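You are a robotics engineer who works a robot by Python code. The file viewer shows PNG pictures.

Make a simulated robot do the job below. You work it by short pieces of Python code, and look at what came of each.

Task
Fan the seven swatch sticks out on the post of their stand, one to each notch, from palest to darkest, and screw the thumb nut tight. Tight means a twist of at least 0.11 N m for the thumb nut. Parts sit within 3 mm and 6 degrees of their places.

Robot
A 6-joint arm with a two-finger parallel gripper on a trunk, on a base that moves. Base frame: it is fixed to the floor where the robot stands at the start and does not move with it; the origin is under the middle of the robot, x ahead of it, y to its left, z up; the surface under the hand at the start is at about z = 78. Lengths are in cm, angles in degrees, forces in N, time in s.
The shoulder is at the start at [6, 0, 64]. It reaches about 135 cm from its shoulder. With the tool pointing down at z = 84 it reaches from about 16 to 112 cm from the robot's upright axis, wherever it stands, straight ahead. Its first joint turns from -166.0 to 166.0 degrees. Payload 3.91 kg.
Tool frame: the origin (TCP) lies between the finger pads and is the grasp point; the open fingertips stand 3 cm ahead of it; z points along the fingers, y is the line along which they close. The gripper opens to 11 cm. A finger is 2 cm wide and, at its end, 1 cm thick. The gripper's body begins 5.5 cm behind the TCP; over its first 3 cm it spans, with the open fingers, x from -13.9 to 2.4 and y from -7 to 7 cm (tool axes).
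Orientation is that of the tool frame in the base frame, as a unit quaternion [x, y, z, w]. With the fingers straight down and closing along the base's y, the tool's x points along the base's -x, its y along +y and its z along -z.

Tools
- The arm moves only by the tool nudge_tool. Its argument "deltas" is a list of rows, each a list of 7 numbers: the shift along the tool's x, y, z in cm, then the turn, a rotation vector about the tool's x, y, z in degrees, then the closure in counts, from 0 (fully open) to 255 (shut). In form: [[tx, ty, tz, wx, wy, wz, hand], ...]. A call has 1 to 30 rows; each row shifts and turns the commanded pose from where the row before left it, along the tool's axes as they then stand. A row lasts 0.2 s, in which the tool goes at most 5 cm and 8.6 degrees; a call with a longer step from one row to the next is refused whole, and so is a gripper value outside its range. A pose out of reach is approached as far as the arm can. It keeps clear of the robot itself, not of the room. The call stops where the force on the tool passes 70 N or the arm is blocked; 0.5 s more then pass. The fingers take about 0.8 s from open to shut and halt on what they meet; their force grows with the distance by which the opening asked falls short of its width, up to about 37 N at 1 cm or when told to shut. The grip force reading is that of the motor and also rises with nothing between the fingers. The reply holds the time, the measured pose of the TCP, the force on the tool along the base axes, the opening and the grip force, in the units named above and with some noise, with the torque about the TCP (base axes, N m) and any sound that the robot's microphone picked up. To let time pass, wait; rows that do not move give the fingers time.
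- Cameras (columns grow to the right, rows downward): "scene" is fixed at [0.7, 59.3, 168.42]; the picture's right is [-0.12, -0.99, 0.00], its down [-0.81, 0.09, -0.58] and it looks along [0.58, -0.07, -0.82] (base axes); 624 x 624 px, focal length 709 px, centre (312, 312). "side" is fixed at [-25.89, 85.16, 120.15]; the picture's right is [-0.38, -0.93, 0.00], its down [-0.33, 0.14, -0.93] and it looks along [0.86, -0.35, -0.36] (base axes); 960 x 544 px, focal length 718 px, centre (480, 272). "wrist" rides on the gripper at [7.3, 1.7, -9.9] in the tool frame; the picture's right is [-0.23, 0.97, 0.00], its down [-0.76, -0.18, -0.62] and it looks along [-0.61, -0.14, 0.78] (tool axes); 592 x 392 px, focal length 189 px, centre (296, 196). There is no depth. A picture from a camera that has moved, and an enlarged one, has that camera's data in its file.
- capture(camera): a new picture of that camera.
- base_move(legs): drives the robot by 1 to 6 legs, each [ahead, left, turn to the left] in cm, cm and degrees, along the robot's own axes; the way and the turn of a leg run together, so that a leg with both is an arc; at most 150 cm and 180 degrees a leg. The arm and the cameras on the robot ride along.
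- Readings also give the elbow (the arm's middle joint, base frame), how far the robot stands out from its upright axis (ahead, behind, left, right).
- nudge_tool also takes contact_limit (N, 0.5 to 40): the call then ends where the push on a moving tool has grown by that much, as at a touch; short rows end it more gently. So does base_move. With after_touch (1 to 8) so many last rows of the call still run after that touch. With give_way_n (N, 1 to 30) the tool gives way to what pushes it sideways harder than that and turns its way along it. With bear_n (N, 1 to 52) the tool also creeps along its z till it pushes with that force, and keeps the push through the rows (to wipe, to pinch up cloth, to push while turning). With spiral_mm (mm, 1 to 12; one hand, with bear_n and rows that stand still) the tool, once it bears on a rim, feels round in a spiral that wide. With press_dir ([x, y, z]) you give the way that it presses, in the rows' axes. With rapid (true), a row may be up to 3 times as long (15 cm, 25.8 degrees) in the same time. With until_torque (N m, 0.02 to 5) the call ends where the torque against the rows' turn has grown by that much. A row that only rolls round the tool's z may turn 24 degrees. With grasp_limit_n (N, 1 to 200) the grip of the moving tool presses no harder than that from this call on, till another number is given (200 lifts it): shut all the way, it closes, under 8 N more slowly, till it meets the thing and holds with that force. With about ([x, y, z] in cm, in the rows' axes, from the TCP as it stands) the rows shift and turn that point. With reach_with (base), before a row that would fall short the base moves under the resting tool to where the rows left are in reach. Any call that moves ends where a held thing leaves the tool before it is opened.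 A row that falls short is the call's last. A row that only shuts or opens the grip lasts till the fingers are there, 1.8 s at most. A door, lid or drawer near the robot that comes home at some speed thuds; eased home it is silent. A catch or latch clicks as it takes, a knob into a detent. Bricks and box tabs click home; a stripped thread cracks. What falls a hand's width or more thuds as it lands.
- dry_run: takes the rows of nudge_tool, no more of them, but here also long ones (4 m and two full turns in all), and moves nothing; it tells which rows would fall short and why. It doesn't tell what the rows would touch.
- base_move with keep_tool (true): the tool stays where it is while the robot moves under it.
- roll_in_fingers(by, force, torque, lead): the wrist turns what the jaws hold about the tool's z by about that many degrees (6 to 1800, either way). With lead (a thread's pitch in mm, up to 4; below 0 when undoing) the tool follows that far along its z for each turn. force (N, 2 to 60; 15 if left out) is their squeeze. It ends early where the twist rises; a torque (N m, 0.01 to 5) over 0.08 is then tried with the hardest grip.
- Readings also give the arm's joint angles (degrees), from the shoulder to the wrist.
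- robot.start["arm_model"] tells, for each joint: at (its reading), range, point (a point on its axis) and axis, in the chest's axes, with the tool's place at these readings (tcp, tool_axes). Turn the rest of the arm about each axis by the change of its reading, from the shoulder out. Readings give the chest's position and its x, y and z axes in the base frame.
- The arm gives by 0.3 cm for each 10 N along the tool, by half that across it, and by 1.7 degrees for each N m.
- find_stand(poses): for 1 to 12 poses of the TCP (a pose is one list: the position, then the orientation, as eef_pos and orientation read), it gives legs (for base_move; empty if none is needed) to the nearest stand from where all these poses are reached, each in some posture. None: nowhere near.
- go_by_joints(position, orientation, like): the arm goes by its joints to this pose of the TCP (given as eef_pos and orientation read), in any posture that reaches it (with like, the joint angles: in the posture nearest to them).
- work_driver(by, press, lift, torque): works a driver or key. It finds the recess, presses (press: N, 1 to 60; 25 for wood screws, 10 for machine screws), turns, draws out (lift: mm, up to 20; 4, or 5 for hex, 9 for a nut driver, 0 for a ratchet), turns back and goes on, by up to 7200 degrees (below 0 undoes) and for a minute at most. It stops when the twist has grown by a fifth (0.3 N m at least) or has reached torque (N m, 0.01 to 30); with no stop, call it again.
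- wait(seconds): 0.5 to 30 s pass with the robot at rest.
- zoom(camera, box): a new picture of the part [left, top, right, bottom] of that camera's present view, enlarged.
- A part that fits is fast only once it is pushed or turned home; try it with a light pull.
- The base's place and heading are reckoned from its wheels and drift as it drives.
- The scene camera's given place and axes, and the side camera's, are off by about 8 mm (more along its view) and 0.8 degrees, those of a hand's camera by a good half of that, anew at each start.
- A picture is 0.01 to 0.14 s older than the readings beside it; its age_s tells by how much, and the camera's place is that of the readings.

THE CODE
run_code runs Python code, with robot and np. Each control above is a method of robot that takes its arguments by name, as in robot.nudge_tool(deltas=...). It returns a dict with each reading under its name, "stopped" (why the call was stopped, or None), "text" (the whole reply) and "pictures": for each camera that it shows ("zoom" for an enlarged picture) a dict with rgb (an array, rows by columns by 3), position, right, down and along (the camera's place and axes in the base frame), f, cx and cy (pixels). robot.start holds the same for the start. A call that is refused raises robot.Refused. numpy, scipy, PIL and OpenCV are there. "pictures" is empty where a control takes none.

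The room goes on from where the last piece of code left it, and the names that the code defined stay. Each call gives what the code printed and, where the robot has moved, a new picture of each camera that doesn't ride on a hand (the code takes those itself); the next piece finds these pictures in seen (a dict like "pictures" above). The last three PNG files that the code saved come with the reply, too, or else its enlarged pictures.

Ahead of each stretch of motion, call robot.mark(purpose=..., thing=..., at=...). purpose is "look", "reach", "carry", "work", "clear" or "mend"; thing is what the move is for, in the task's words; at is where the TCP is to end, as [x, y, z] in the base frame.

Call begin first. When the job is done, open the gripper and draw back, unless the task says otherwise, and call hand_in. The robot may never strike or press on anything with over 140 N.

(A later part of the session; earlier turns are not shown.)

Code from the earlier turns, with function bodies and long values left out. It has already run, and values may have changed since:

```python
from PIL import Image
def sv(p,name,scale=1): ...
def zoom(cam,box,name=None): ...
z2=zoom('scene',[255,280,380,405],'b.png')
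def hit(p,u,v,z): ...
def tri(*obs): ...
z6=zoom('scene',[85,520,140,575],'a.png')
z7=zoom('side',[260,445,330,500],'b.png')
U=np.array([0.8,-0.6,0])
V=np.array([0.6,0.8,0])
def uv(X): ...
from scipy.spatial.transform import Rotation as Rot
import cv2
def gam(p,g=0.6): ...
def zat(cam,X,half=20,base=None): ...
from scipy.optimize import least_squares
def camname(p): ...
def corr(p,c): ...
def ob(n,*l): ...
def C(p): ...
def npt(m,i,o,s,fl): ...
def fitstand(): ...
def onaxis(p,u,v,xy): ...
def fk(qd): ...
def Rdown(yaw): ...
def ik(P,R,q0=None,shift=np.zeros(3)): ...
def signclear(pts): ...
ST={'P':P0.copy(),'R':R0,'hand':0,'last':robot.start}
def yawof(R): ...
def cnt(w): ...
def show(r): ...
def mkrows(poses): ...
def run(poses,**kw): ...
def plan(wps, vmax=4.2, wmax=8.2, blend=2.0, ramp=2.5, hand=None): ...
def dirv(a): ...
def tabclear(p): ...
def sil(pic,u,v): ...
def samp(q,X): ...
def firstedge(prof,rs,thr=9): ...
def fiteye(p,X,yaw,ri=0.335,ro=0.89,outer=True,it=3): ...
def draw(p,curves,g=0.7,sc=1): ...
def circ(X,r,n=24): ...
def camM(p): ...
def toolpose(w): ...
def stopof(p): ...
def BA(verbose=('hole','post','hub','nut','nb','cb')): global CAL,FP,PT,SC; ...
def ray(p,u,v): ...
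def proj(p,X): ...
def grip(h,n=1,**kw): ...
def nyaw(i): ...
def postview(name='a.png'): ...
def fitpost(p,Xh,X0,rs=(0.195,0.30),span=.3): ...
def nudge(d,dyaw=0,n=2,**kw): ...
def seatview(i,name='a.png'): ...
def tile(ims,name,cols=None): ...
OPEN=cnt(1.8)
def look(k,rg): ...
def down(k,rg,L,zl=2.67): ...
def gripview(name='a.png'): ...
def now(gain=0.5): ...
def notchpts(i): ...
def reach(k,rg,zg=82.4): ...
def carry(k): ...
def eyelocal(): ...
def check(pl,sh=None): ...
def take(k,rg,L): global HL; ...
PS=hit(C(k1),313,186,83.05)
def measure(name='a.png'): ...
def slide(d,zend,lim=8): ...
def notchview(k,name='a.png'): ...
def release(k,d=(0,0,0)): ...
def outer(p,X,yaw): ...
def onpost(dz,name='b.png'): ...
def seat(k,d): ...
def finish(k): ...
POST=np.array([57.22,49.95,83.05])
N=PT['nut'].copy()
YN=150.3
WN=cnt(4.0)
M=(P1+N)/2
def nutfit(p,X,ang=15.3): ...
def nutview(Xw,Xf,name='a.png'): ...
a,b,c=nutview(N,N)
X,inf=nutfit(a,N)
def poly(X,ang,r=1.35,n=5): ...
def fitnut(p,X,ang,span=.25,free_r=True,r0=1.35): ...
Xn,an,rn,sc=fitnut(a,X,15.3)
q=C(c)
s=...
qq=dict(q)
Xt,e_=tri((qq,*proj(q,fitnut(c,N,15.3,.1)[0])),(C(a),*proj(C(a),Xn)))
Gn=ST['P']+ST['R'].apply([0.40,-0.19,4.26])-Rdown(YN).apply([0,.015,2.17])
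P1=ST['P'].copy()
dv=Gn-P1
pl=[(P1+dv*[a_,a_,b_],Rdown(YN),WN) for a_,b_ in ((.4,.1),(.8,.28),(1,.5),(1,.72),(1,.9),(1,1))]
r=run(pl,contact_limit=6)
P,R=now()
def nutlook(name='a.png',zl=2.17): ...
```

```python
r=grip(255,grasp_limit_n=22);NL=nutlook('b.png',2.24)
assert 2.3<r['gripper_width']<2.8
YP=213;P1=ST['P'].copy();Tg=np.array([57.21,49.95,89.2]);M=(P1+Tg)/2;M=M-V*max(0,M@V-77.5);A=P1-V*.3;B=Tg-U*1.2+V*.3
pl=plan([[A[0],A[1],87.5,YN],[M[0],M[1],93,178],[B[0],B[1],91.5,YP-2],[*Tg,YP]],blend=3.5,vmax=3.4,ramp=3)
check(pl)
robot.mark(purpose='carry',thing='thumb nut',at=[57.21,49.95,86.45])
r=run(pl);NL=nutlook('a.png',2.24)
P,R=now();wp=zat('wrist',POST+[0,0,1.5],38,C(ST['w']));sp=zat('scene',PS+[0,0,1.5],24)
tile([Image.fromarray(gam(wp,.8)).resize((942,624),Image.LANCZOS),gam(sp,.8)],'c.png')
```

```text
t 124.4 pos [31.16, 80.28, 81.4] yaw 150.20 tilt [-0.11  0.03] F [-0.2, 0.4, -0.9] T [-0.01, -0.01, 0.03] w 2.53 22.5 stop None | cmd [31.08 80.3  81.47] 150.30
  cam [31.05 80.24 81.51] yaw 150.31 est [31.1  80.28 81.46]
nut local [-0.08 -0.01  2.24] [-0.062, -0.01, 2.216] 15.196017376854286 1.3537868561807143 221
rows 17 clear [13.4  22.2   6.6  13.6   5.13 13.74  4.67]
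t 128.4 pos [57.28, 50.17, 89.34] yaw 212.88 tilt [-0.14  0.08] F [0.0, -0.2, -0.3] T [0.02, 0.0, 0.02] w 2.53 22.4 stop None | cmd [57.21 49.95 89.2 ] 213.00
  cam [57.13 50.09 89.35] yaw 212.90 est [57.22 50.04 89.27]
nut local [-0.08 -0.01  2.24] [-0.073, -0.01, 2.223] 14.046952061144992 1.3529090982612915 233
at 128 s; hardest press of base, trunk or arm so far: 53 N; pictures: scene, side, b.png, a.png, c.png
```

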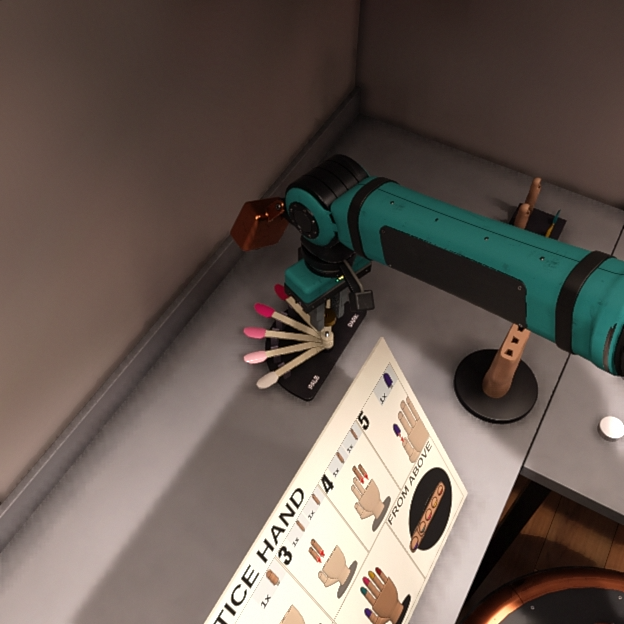

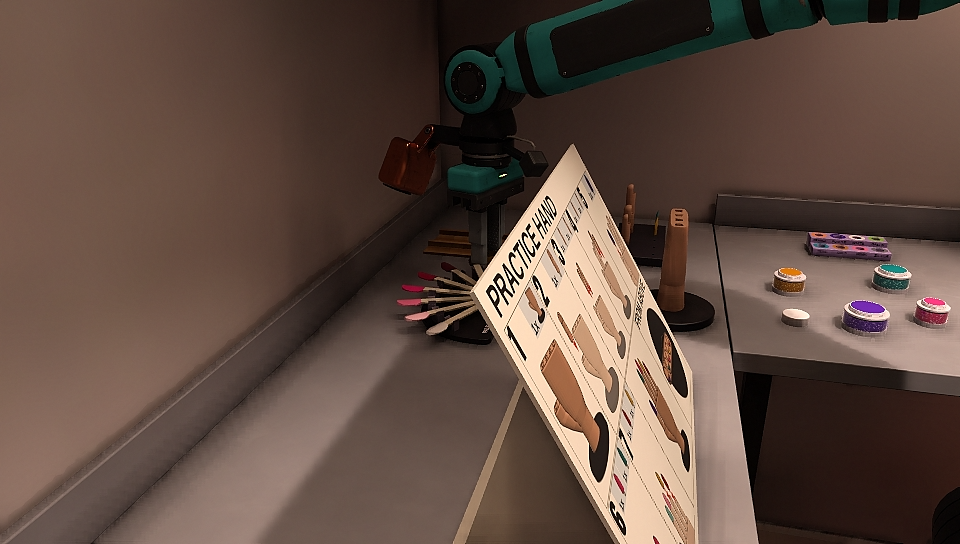

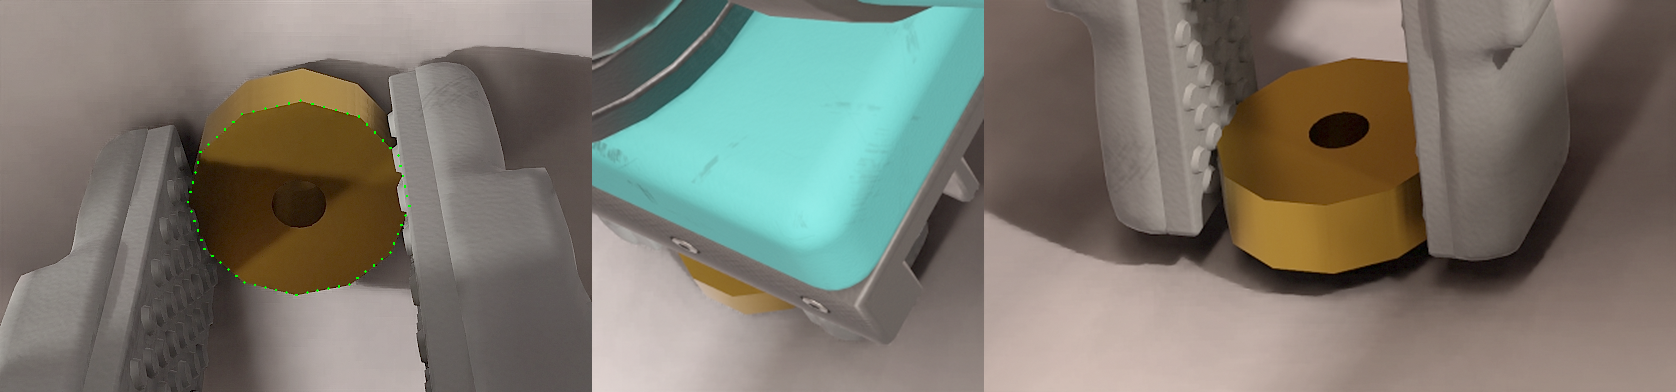

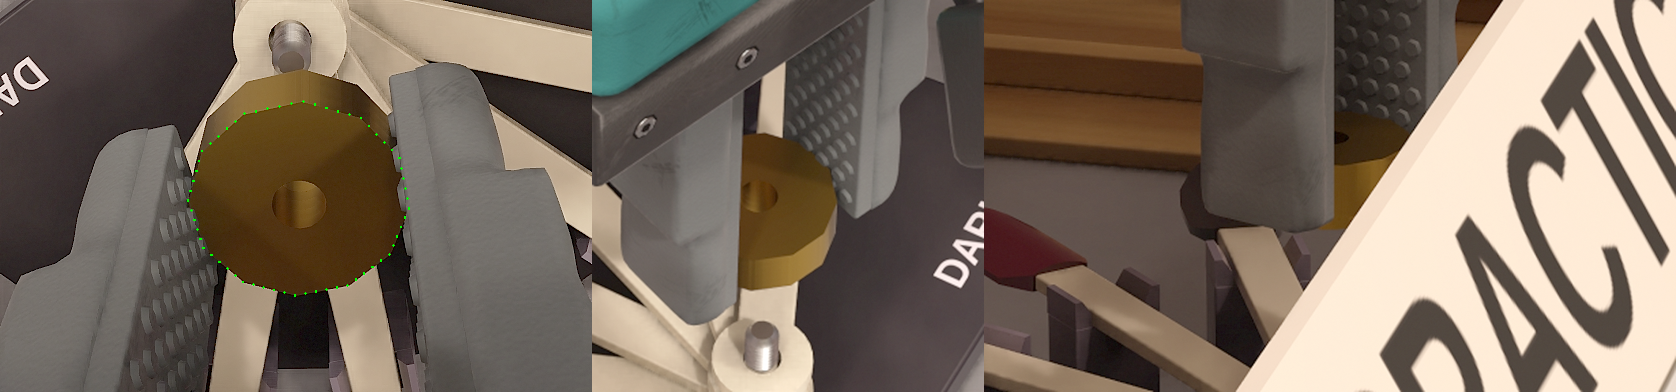

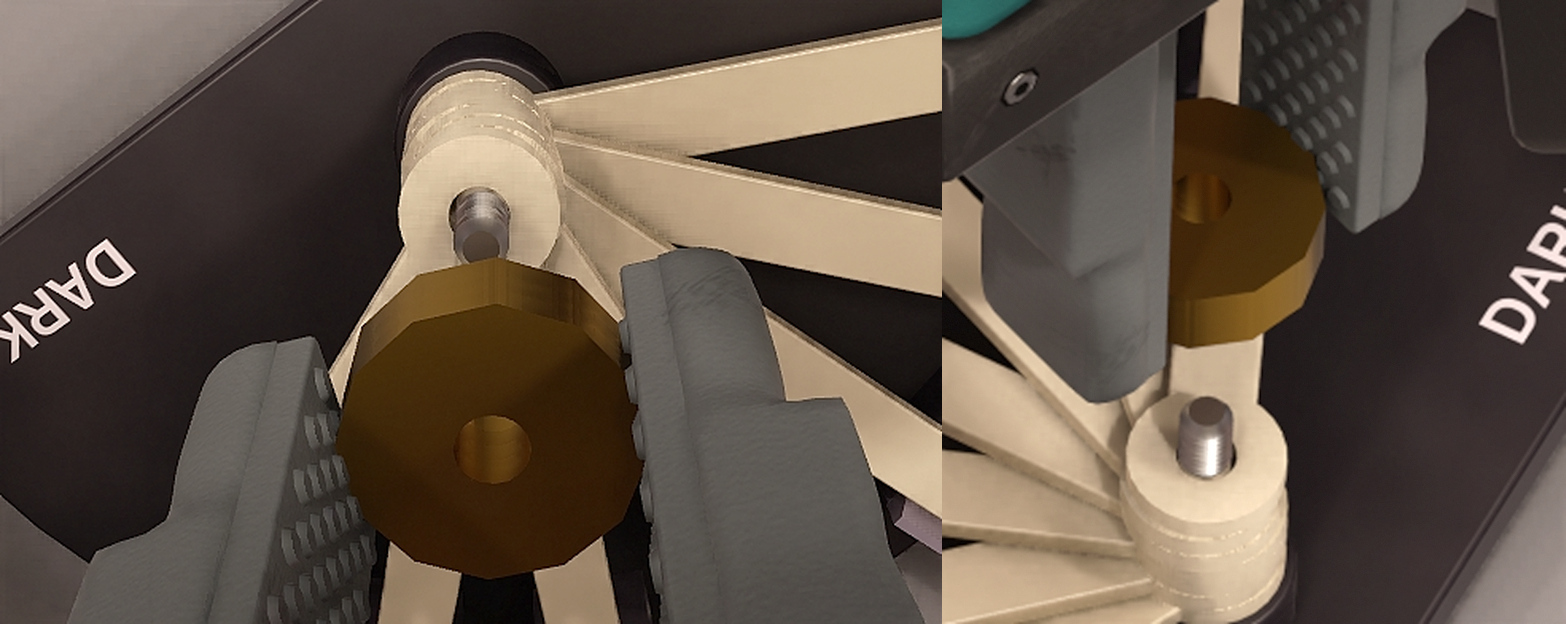

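```python
def both(pairs):
    A=np.zeros((3,3));bb=np.zeros(3)
    for dd,v in pairs:
        v=v/np.linalg.norm(v);M=np.eye(3)-np.outer(v,v);A+=M;bb+=M@dd
    return np.linalg.solve(A,bb)
NL=np.array([-.07,-.01,2.22]);Xn=P+R.apply(NL)
Xp,pp,s=fitpost(wp,None,hit(C(wp),481/1.592,246/1.592,83.05),rs=(.195,),span=.06)
Xs,an,rn,sc=fitnut(sp,PS-(Xp-Xn),yawof(R)+15,.2,False)
dn=both([(Xp-Xn,Xp-C(wp)['position']),(PS-Xs,Xs-C(sp)['position'])])
print(Xp,Xp-Xn,PS-Xs,'both',dn)
tile([draw(wp,[(circ(Xp,.195),'red'),(circ(Xn,.335),'lime')],.8,2),draw(sp,[(poly(Xs,an),'lime'),(circ(Xs,.335),'lime'),(circ(PS,.195),'red')],.7)],'a.png')
wref=zoom('wrist',[140,40,480,230]);sv({'rgb':gam(wref,.7)},'b.png',2);Xn_ref=Xn.copy()
```

```text
[57.14 49.97 83.05] [-0.05 -0.15 -4.08] [-0.05 -0.16 -4.08] both [-0.05 -0.16 -4.08]
at 128 s; hardest press of base, trunk or arm so far: 53 N; pictures: a.png, b.png
```

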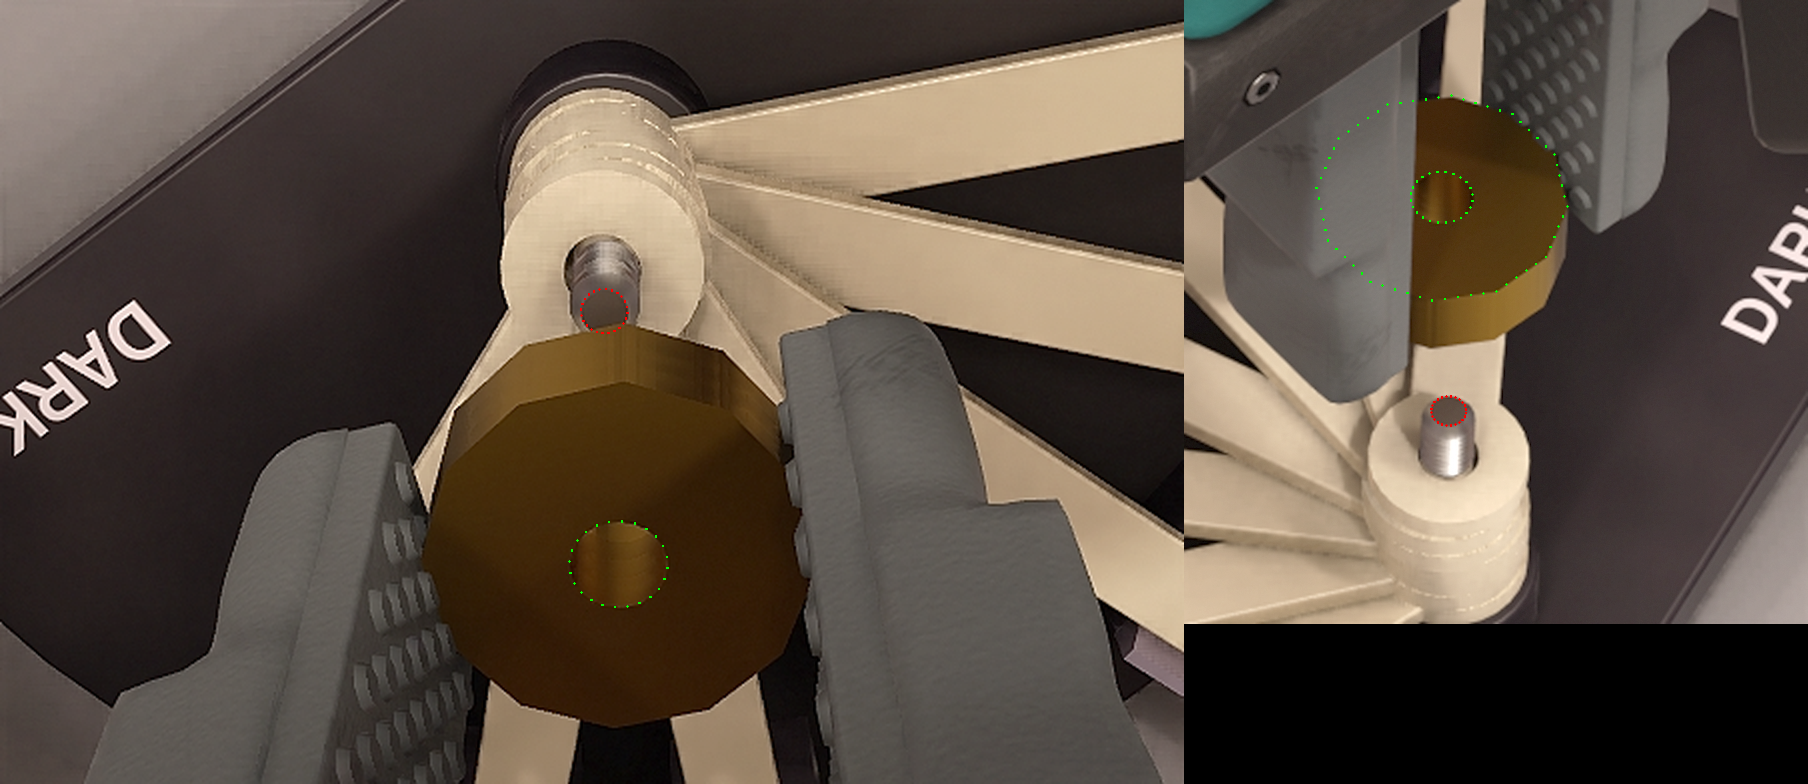

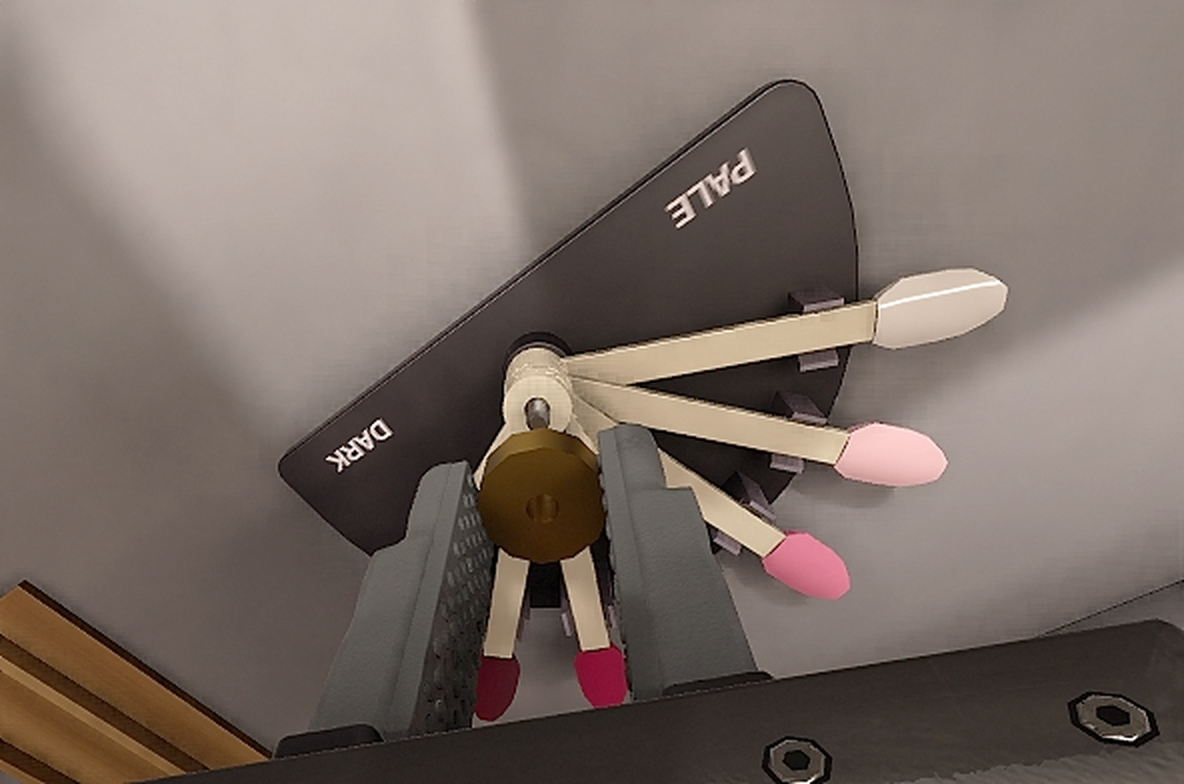

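```python
def textc(p,X0):
    q=C(p);X=X0.copy();X[2]=79.07
    for _ in range(3):
        gu,gv=np.meshgrid(np.arange(-1.5,1.5,.02),np.arange(-.7,.7,.02));G_=X+gu[...,None]*U+gv[...,None]*V
        I=np.nan_to_num(samp(q,G_).mean(-1));w=np.clip(I-(np.median(I)*.6+I.max()*.4),0,None);X=(G_*w[...,None]).sum((0,1))/w.sum()
    return X
TA=textc(wref,hit(C(wref),357,95,79.07));TB=textc(wref,hit(C(wref),179,222,79.07));print(TA,TB,np.linalg.norm(TA-TB));XpRef=Xp.copy()
def nutoff(dz,name='a.png'):
    P,R=now();w=zoom('wrist',[110,40,510,260]);sp=zat('scene',PS+[0,0,.6],22)
    A_,B_=textc(w,TA),textc(w,TB);Xp=XpRef+(A_+B_-TA-TB)/2;Xn=P+R.apply(NL)
    Xs,an,rn,sc=fitnut(sp,PS+[0,0,dz],yawof(R)+15,.2,False)
    d=both([(Xp-Xn,(A_+B_)/2-C(w)['position']),(PS-Xs,Xs-C(sp)['position'])])
    print('len',np.linalg.norm(A_-B_),'wrist',Xp-Xn,'scene',PS-Xs,'both',np.round(d,3).tolist())
    tile([draw(w,[(np.array([A_,B_]),'red'),(circ(Xn,.335),'lime')],.8,2),draw(sp,[(poly(Xs,an),'lime'),(circ(Xs,.335),'lime')],.7)],name);return d
P1=ST['P'].copy();dv=np.array([dn[0],dn[1],-2.55])
pl=[(P1+dv*[a_,a_,b_],ST['R'],255) for a_,b_ in ((.4,.1),(.8,.28),(1,.5),(1,.7),(1,.85),(1,.95),(1,1))]
check(pl[-1:]);r=run(pl,contact_limit=5);d=nutoff(1.53)
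```

```text
[51.39 52.62 79.07] [61.29 45.34 79.07] 12.289088215526183
rows 1 clear [13.4  25.8  10.1  15.7   6.42 22.39  7.33]
t 130.4 pos [57.17, 49.78, 86.59] yaw 212.77 tilt [-0.33 -0.1 ] F [0.1, 0.6, -0.1] T [0.01, 0.0, -0.03] w 2.53 22.4 stop None | cmd [57.17 49.89 86.72] 213.00
  cam [57.04 49.81 86.73] yaw 212.85 est [57.14 49.84 86.68]
len 12.298964317125549 wrist [ 0.    0.08 -1.46] scene [ 0.01  0.11 -1.53] both [0.056, 0.098, -1.602]
at 130 s; hardest press of base, trunk or arm so far: 53 N; pictures: scene, side, a.png
```

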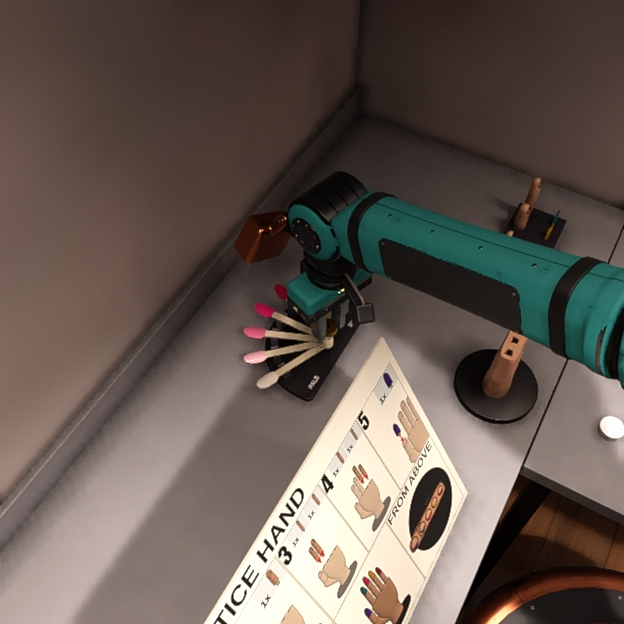

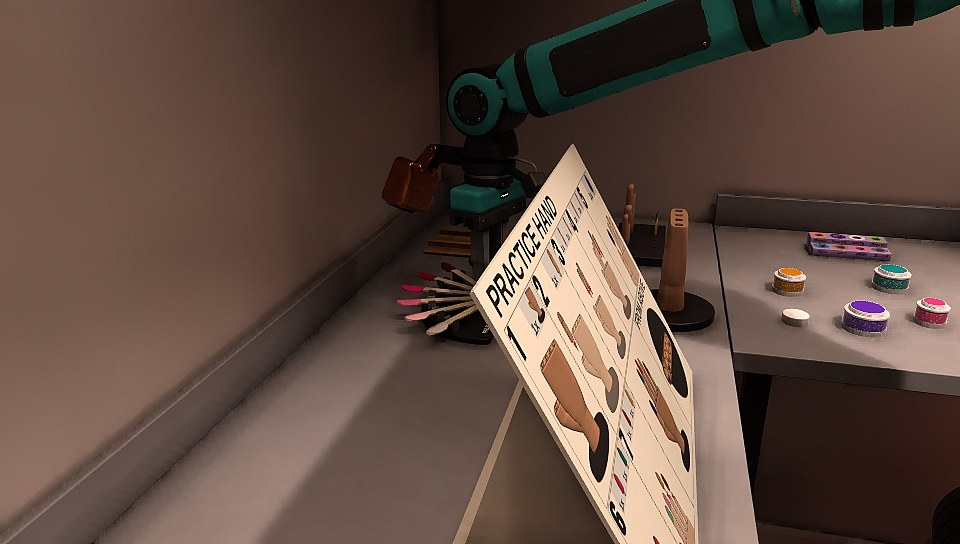

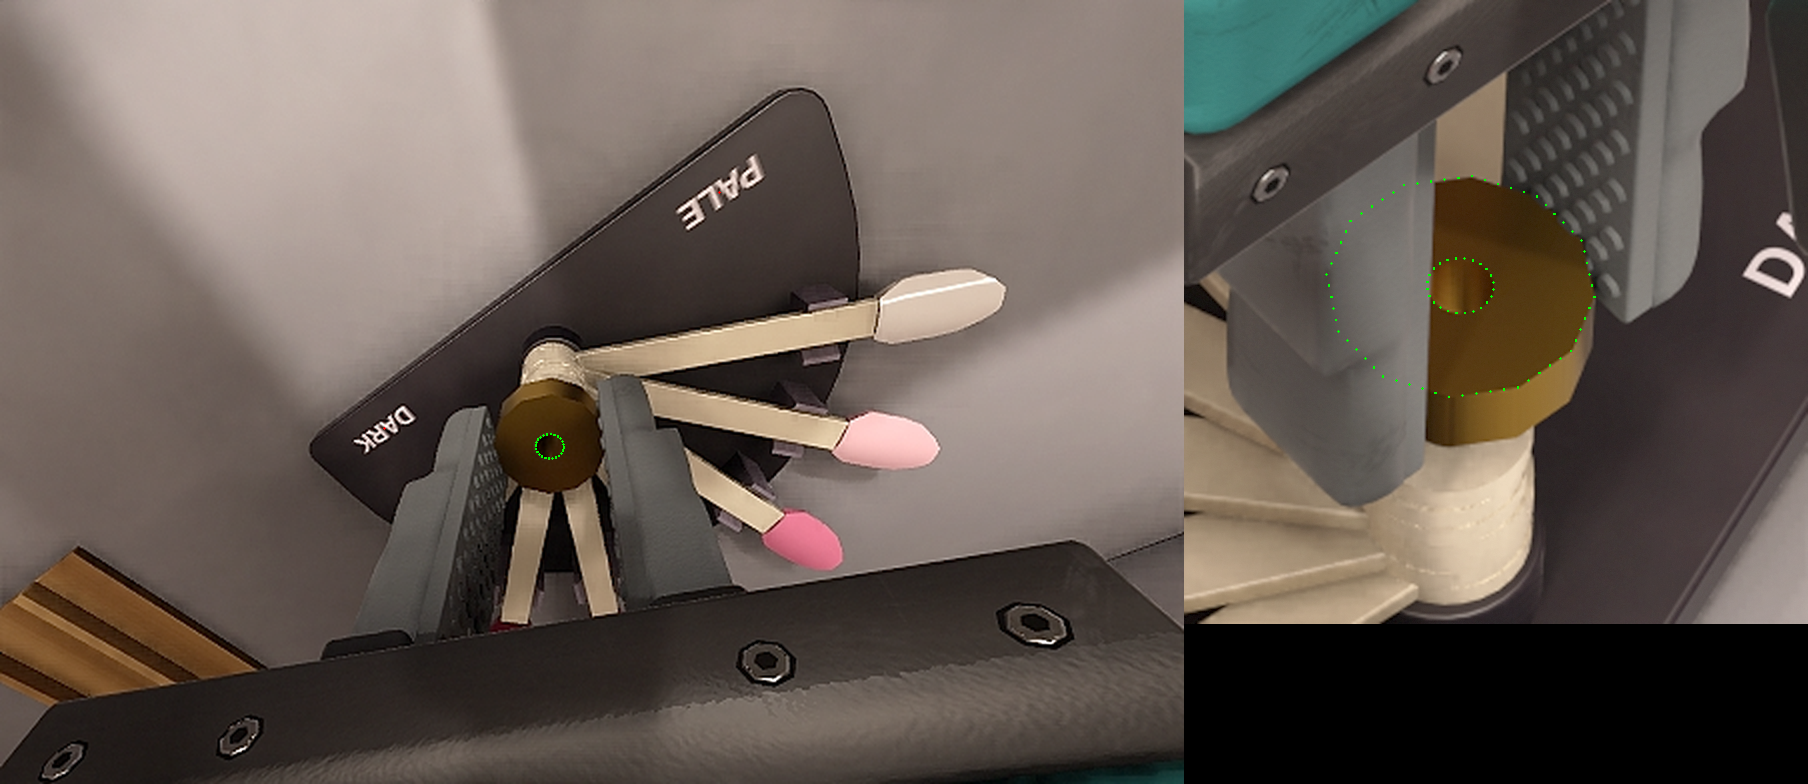

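```python
P1=ST['P']+[0.005,0.085,0]
r=run([(P1-[0,0,z],ST['R'],255) for z in np.r_[0,.02,np.arange(.1,.85,.1)]],contact_limit=4);print(r['text']);d=nutoff(1.15)
```

```text
t 133.2 pos [57.21, 49.87, 86.04] yaw 212.77 tilt [-0.22 -0.06] F [0.5, 1.1, -1.0] T [0.02, -0.05, 0.0] w 2.53 22.2 stop stopped in row 10: the force on the tool changed by as much as was asked; the commanded pose now lies on the row's line, as far along as the tool got | cmd [57.21 49.87 86.04] 212.77
t: 133.2
eef_pos: [57.21, 49.87, 86.04]
orientation: [-0.282, 0.959, 0.0, -0.002]
force: [0.5, 1.1, -1.0]
torque: [0.02, -0.05, 0.0]
gripper_width: 2.53
grip_force: 22.2
joint angles: [-37.1, 5.4, 0.0, 106.1, 0.0, 68.4, 4.4]
elbow: [15.06, 17.93, 122.59]
joints allow a turn about the tool's z of: [160.0, -170.0]
robot x, y, heading: [0.95, 11.65, -0.3]
stands out: [68.5, 30.5, 50.9, 30.5]
chest position: [7.04, 11.81, 63.88]
chest axes: [[1.0, 0.0012, -0.0031], [-0.0012, 1.0, -0.0016], [0.0031, 0.0016, 1.0]]
hardest press of base, trunk or arm so far: 53 N
stops so far: 1
stopped in row 10: the force on the tool changed by as much as was asked; the commanded pose now lies on the row's line, as far along as the tool got
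  cam [57.16 49.92 86.01] yaw 212.90 est [57.2  49.88 86.03]
len 12.262335401325146 wrist [-0.04 -0.01 -0.74] scene [ 0.26 -0.01 -1.15] both [-0.022, 0.01, -0.755]
at 133 s; hardest press of base, trunk or arm so far: 53 N; pictures: scene, side, a.png
```

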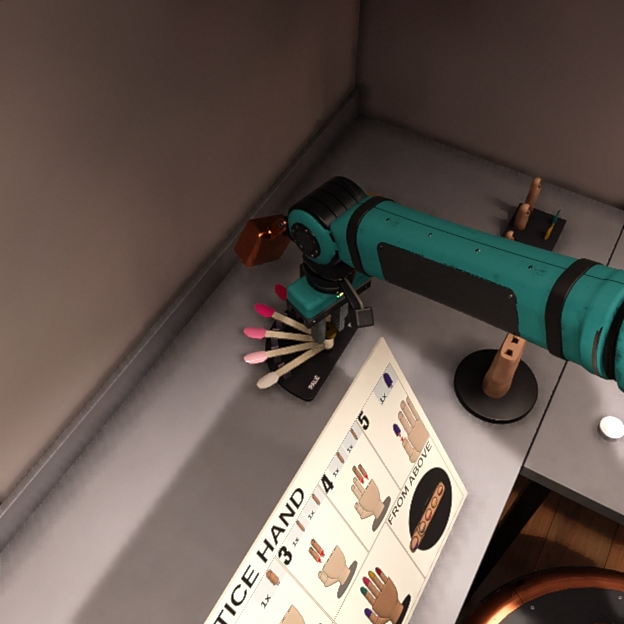

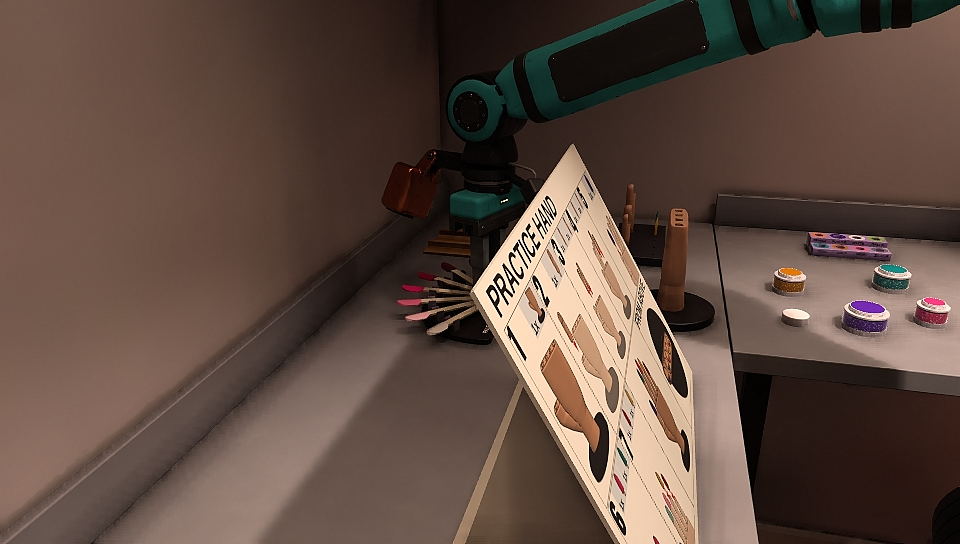

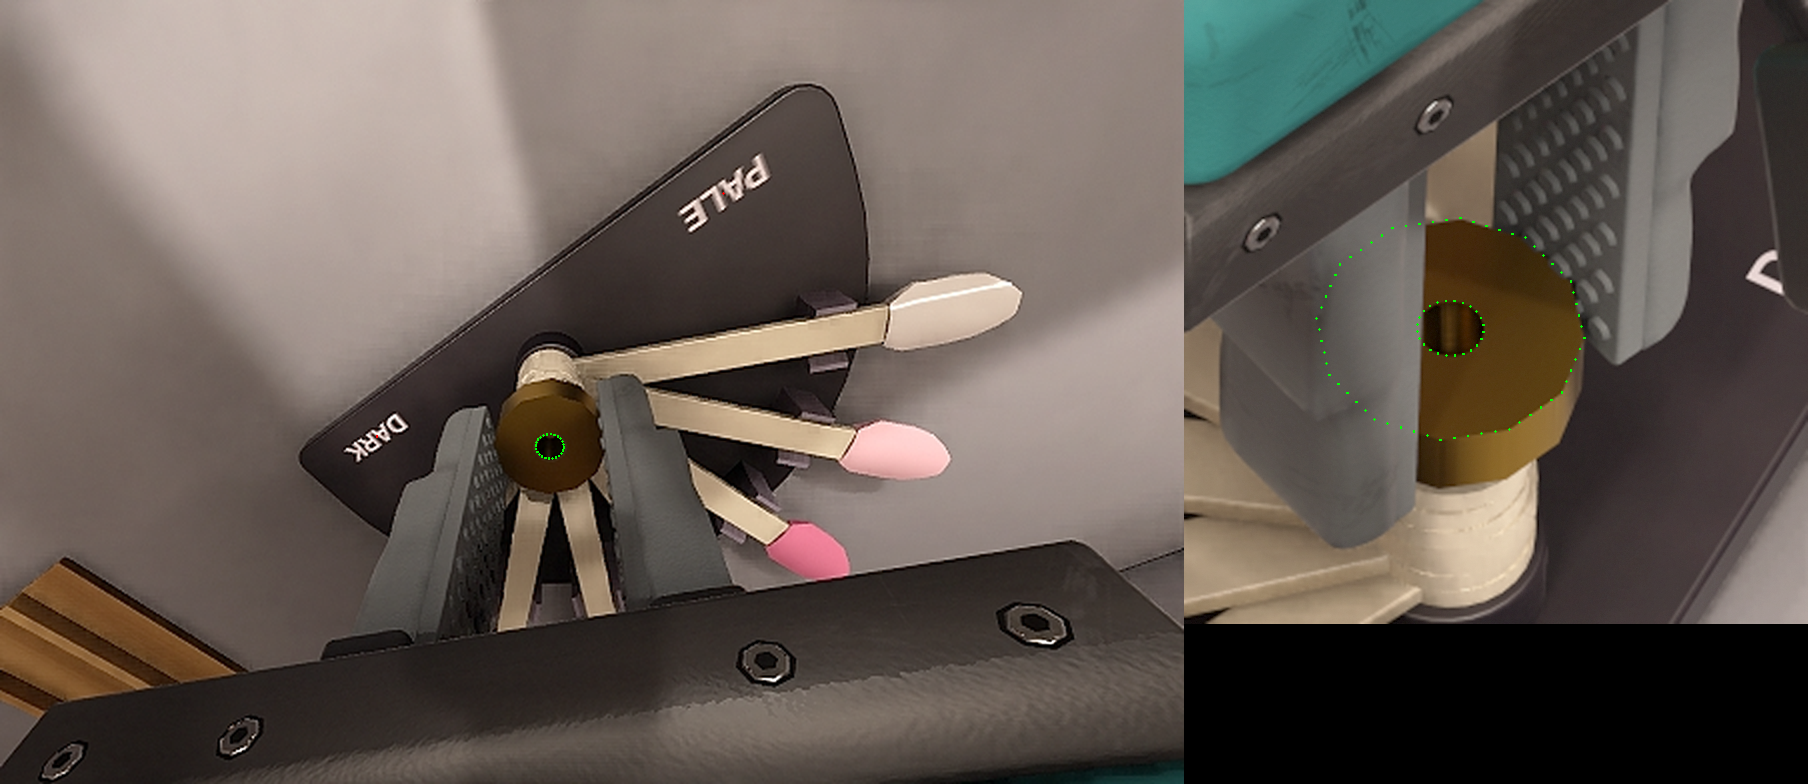

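```python
robot.mark(purpose='work',thing='thumb nut',at=[57.2,49.9,85.7])
def roll(**kw):
    r=robot.roll_in_fingers(**kw);print(r['text']);ST['last']=r;ST['P']=np.array(r['eef_pos']);ST['R']=Rot.from_quat(r['orientation']);ST['hand']=cnt(r['gripper_width']);return r
def nutstate(name='a.png'):
    P,R=now();Xg=P+R.apply([0,0,2.22]);a=zat('wrist',Xg,40,C(ST['w']));sp=zat('scene',PS,24)
    Xn,an,rn,sc=fitnut(a,Xg,yawof(R)+15);o=C(a)['position'];X2=o+(Xn-o)*1.351/rn
    print('nut local',R.inv().apply(Xn-P),R.inv().apply(X2-P),'world',X2,an%30)
    Xs,an2,_,sc=fitnut(sp,PS+[0,0,.6],an,.3,False);print('scene',onaxis(sp,*proj(C(sp),Xs),PS[:2])-PS,an2%30,sc)
    tile([draw(a,[(poly(Xn,an,rn),'lime')],.7,2),draw(sp,[(poly(Xs,an2),'lime'),(circ(Xs,.335),'lime')],.7)],name)
r=roll(by=360,force=15,torque=0.17,lead=1.0);nutstate()
```

```text
t: 152.0
eef_pos: [57.22, 49.99, 86.01]
orientation: [-0.285, 0.959, 0.0, -0.006]
force: [0.1, 0.2, 0.0]
mean force: [0.7, -0.06, -0.72]
torque: [0.01, 0.02, 0.0]
gripper_width: 3.96
grip_force: 0.1
joint angles: [-37.1, 5.7, 0.0, 105.9, 0.2, 68.8, 4.0]
elbow: [15.06, 17.99, 122.44]
robot x, y, heading: [0.95, 11.65, -0.3]
stands out: [68.6, 30.5, 51.0, 30.5]
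chest position: [7.03, 11.81, 63.88]
chest axes: [[1.0, 0.0013, -0.0029], [-0.0013, 1.0, -0.0015], [0.0029, 0.0015, 1.0]]
hardest press of base, trunk or arm so far: 53 N
stops so far: 1
fingers rolled: 360.0
strokes: 4
  cam [57.18 50.03 85.97] yaw 213.18 est [57.21 50.   86.  ]
nut local [ 0.04 -0.02  2.22] [ 0.   -0.03  2.28] world [57.18 50.   83.69] 18.170242552053537
scene [-0.01 -0.04  0.68] 17.93639179073398 204.76222258893378
at 152 s; hardest press of base, trunk or arm so far: 53 N; pictures: scene, side, a.png
```

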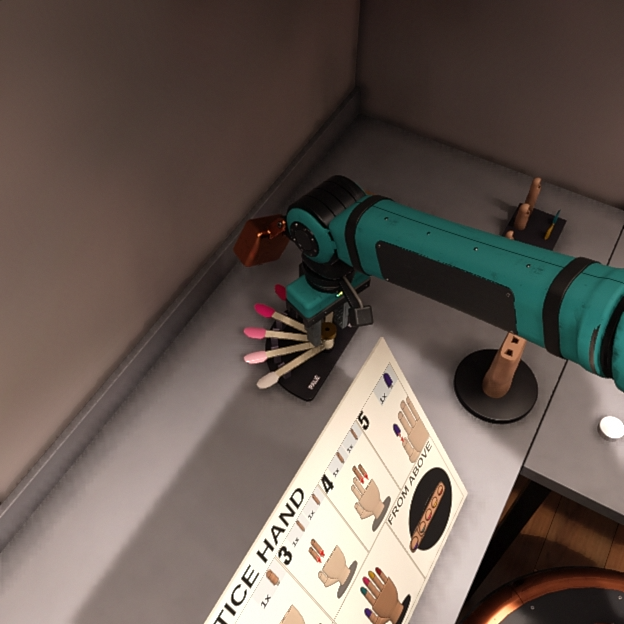

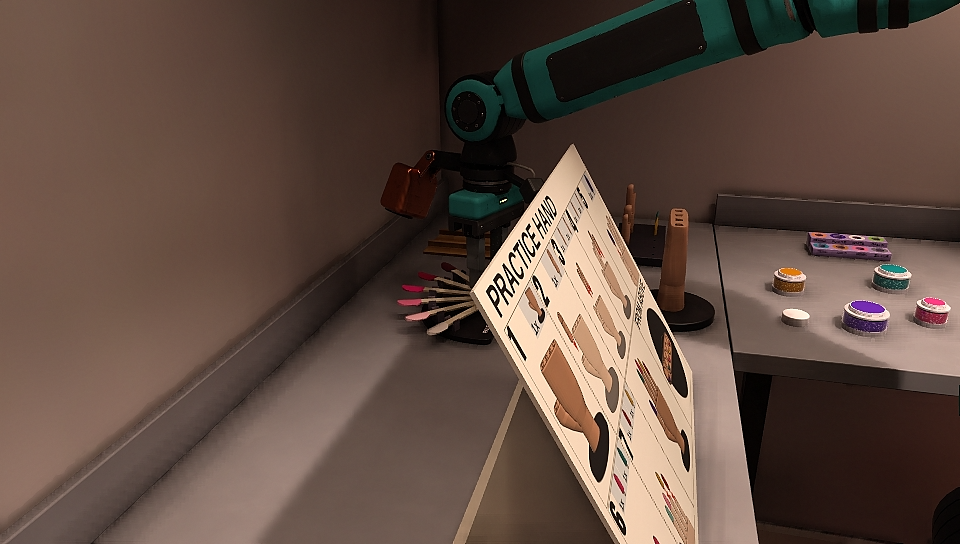

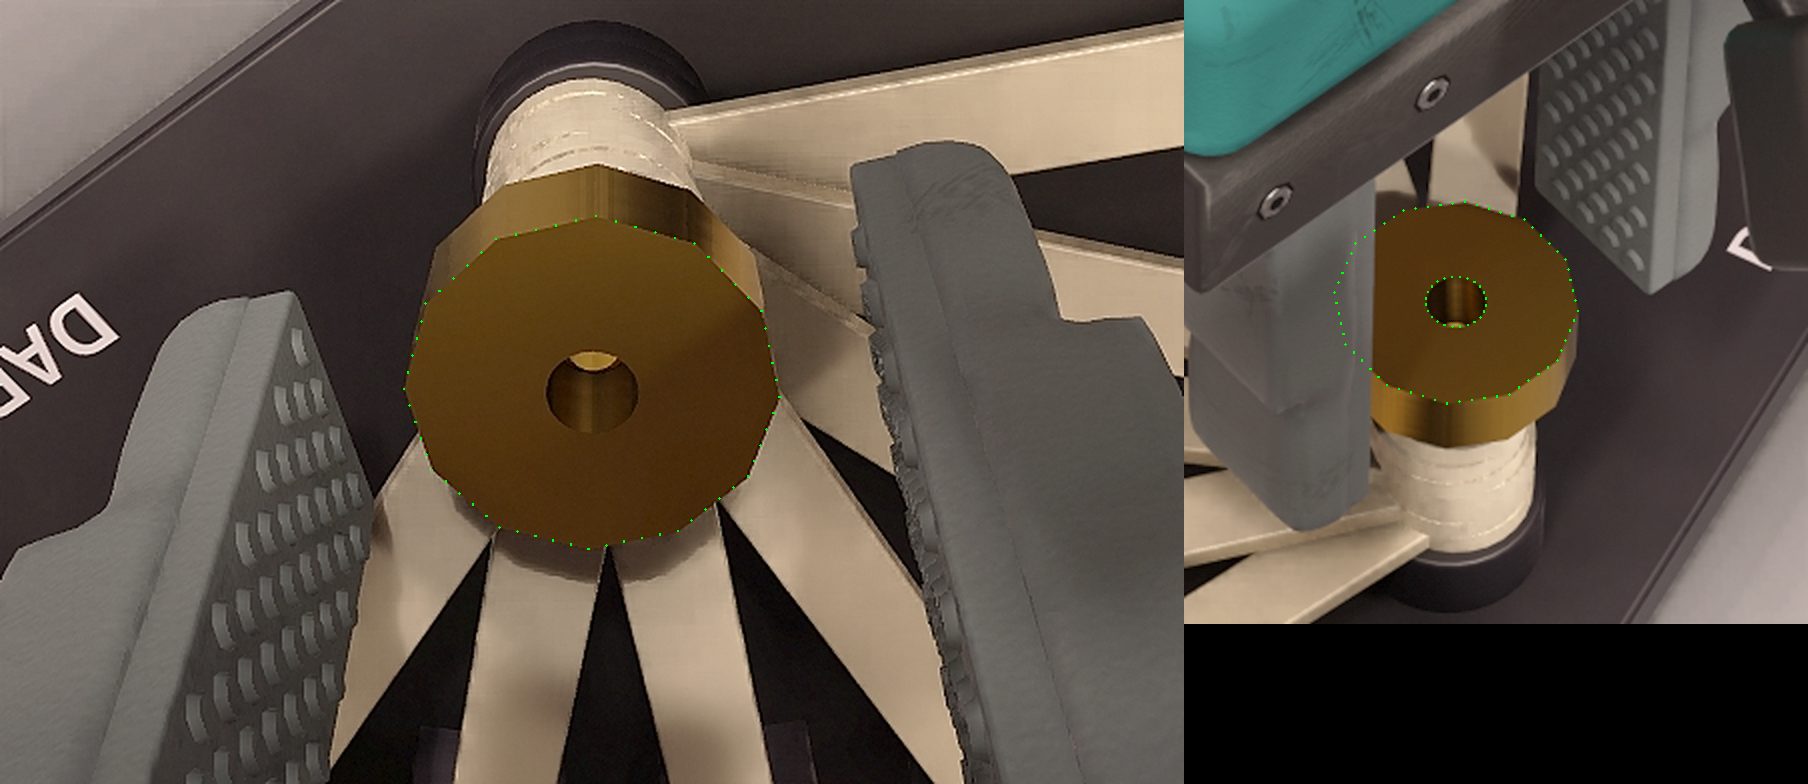

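```python
r=roll(by=1260,force=15,torque=0.17,lead=1.0);nutstate()
```

```text
t: 212.2
eef_pos: [57.04, 49.95, 85.74]
orientation: [-0.416, 0.909, -0.001, -0.009]
force: [0.0, 0.0, 0.0]
mean force: [0.41, 0.1, 0.4]
torque: [0.0, 0.05, 0.03]
gripper_width: 4.01
grip_force: 0.0
joint angles: [-37.2, 5.8, 0.0, 106.0, 0.1, 69.0, -12.0]
elbow: [15.52, 18.12, 122.45]
robot x, y, heading: [0.95, 11.65, -0.3]
stands out: [66.7, 30.5, 52.9, 30.5]
chest position: [7.03, 11.81, 63.88]
chest axes: [[1.0, 0.0012, -0.003], [-0.0012, 1.0, -0.0015], [0.003, 0.0015, 1.0]]
hardest press of base, trunk or arm so far: 53 N
stops so far: 1
fingers rolled: 1060.0
strokes: 10
stopped: the twist at the wrist rose to the torque asked for
  cam [57.03 50.01 85.64] yaw 229.22 est [57.04 49.96 85.72]
nut local [-0.01 -0.02  2.22] [-0.06 -0.03  2.32] world [57.06 50.02 83.32] 20.143677333099788
scene [-0.01 -0.04  0.26] 20.719477827780338 160.20730909464658
at 212 s; hardest press of base, trunk or arm so far: 53 N; pictures: scene, side, a.png
```

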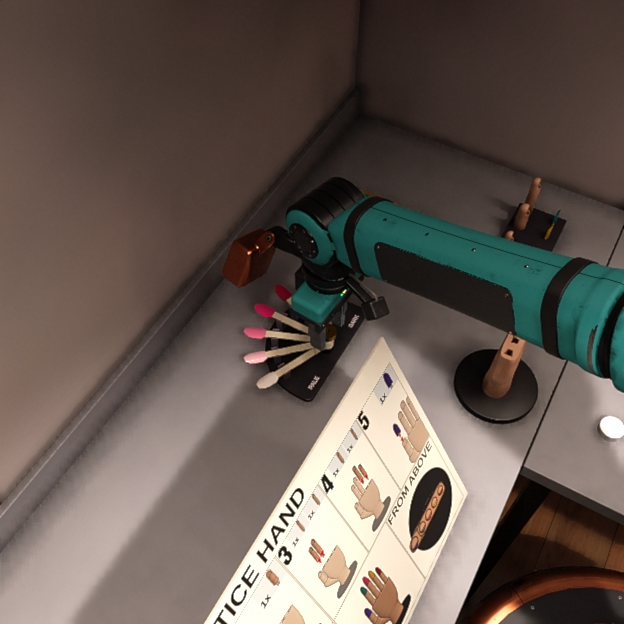

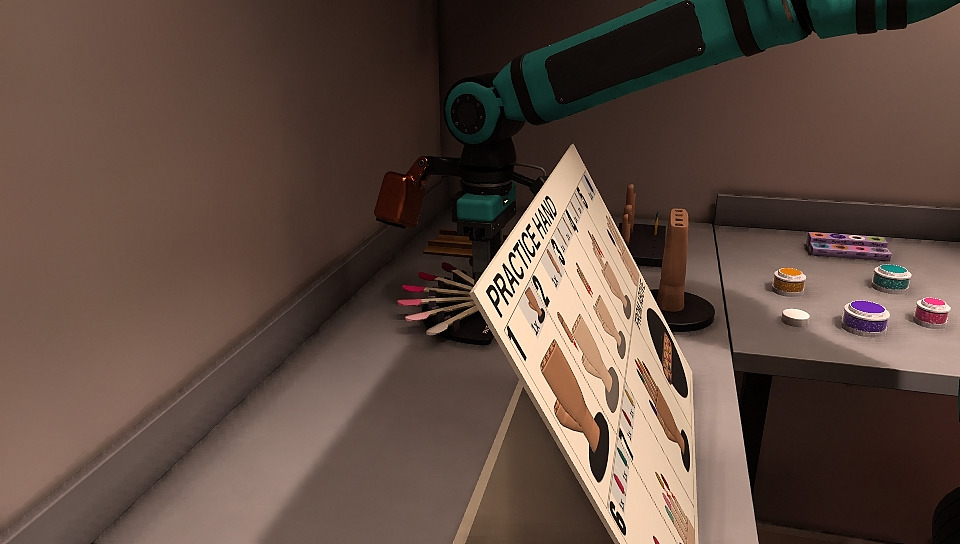

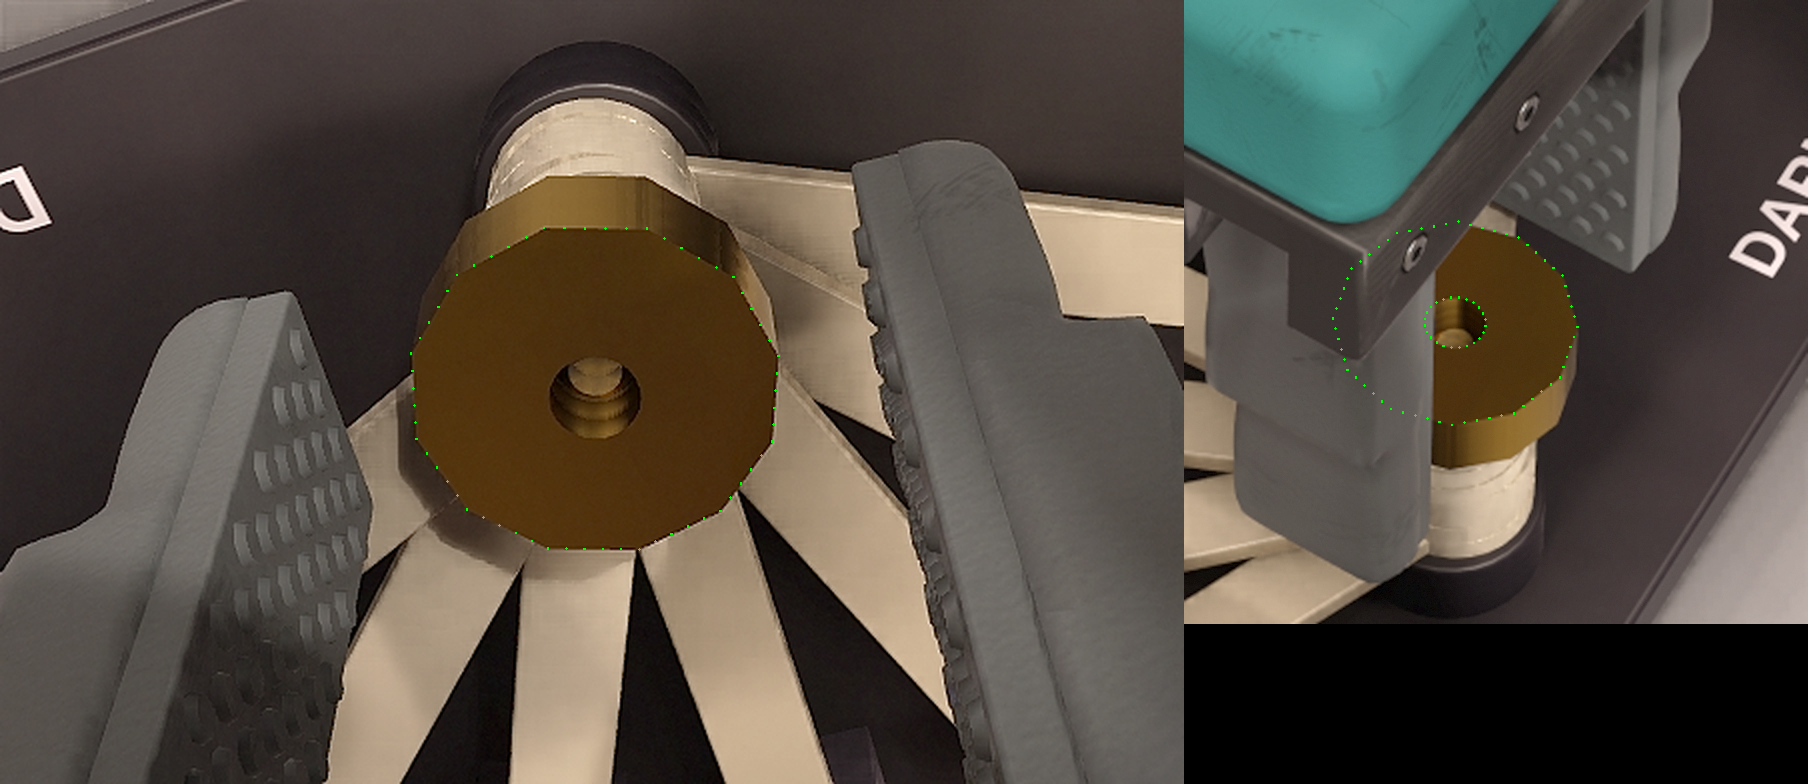

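```python
zz=zoom('scene',[255,280,380,405])
for X0 in (TA+[.2,0,0],TB+[.2,0,0]):
    a0,a1=textc(z2,X0),textc(zz,X0);print(a0,a1,a1-a0)
tile([gam(zoom('scene',[235,255,385,405]),.7),gam(zoom('side',[390,250,510,345]),.6)],'a.png')
```

```text
[51.59 52.58 79.07] [51.48 52.59 79.07] [-0.11  0.01 -0.  ]
[61.54 45.28 79.07] [61.38 45.23 79.07] [-0.16 -0.05 -0.  ]
at 212 s; hardest press of base, trunk or arm so far: 53 N; pictures: a.png
```

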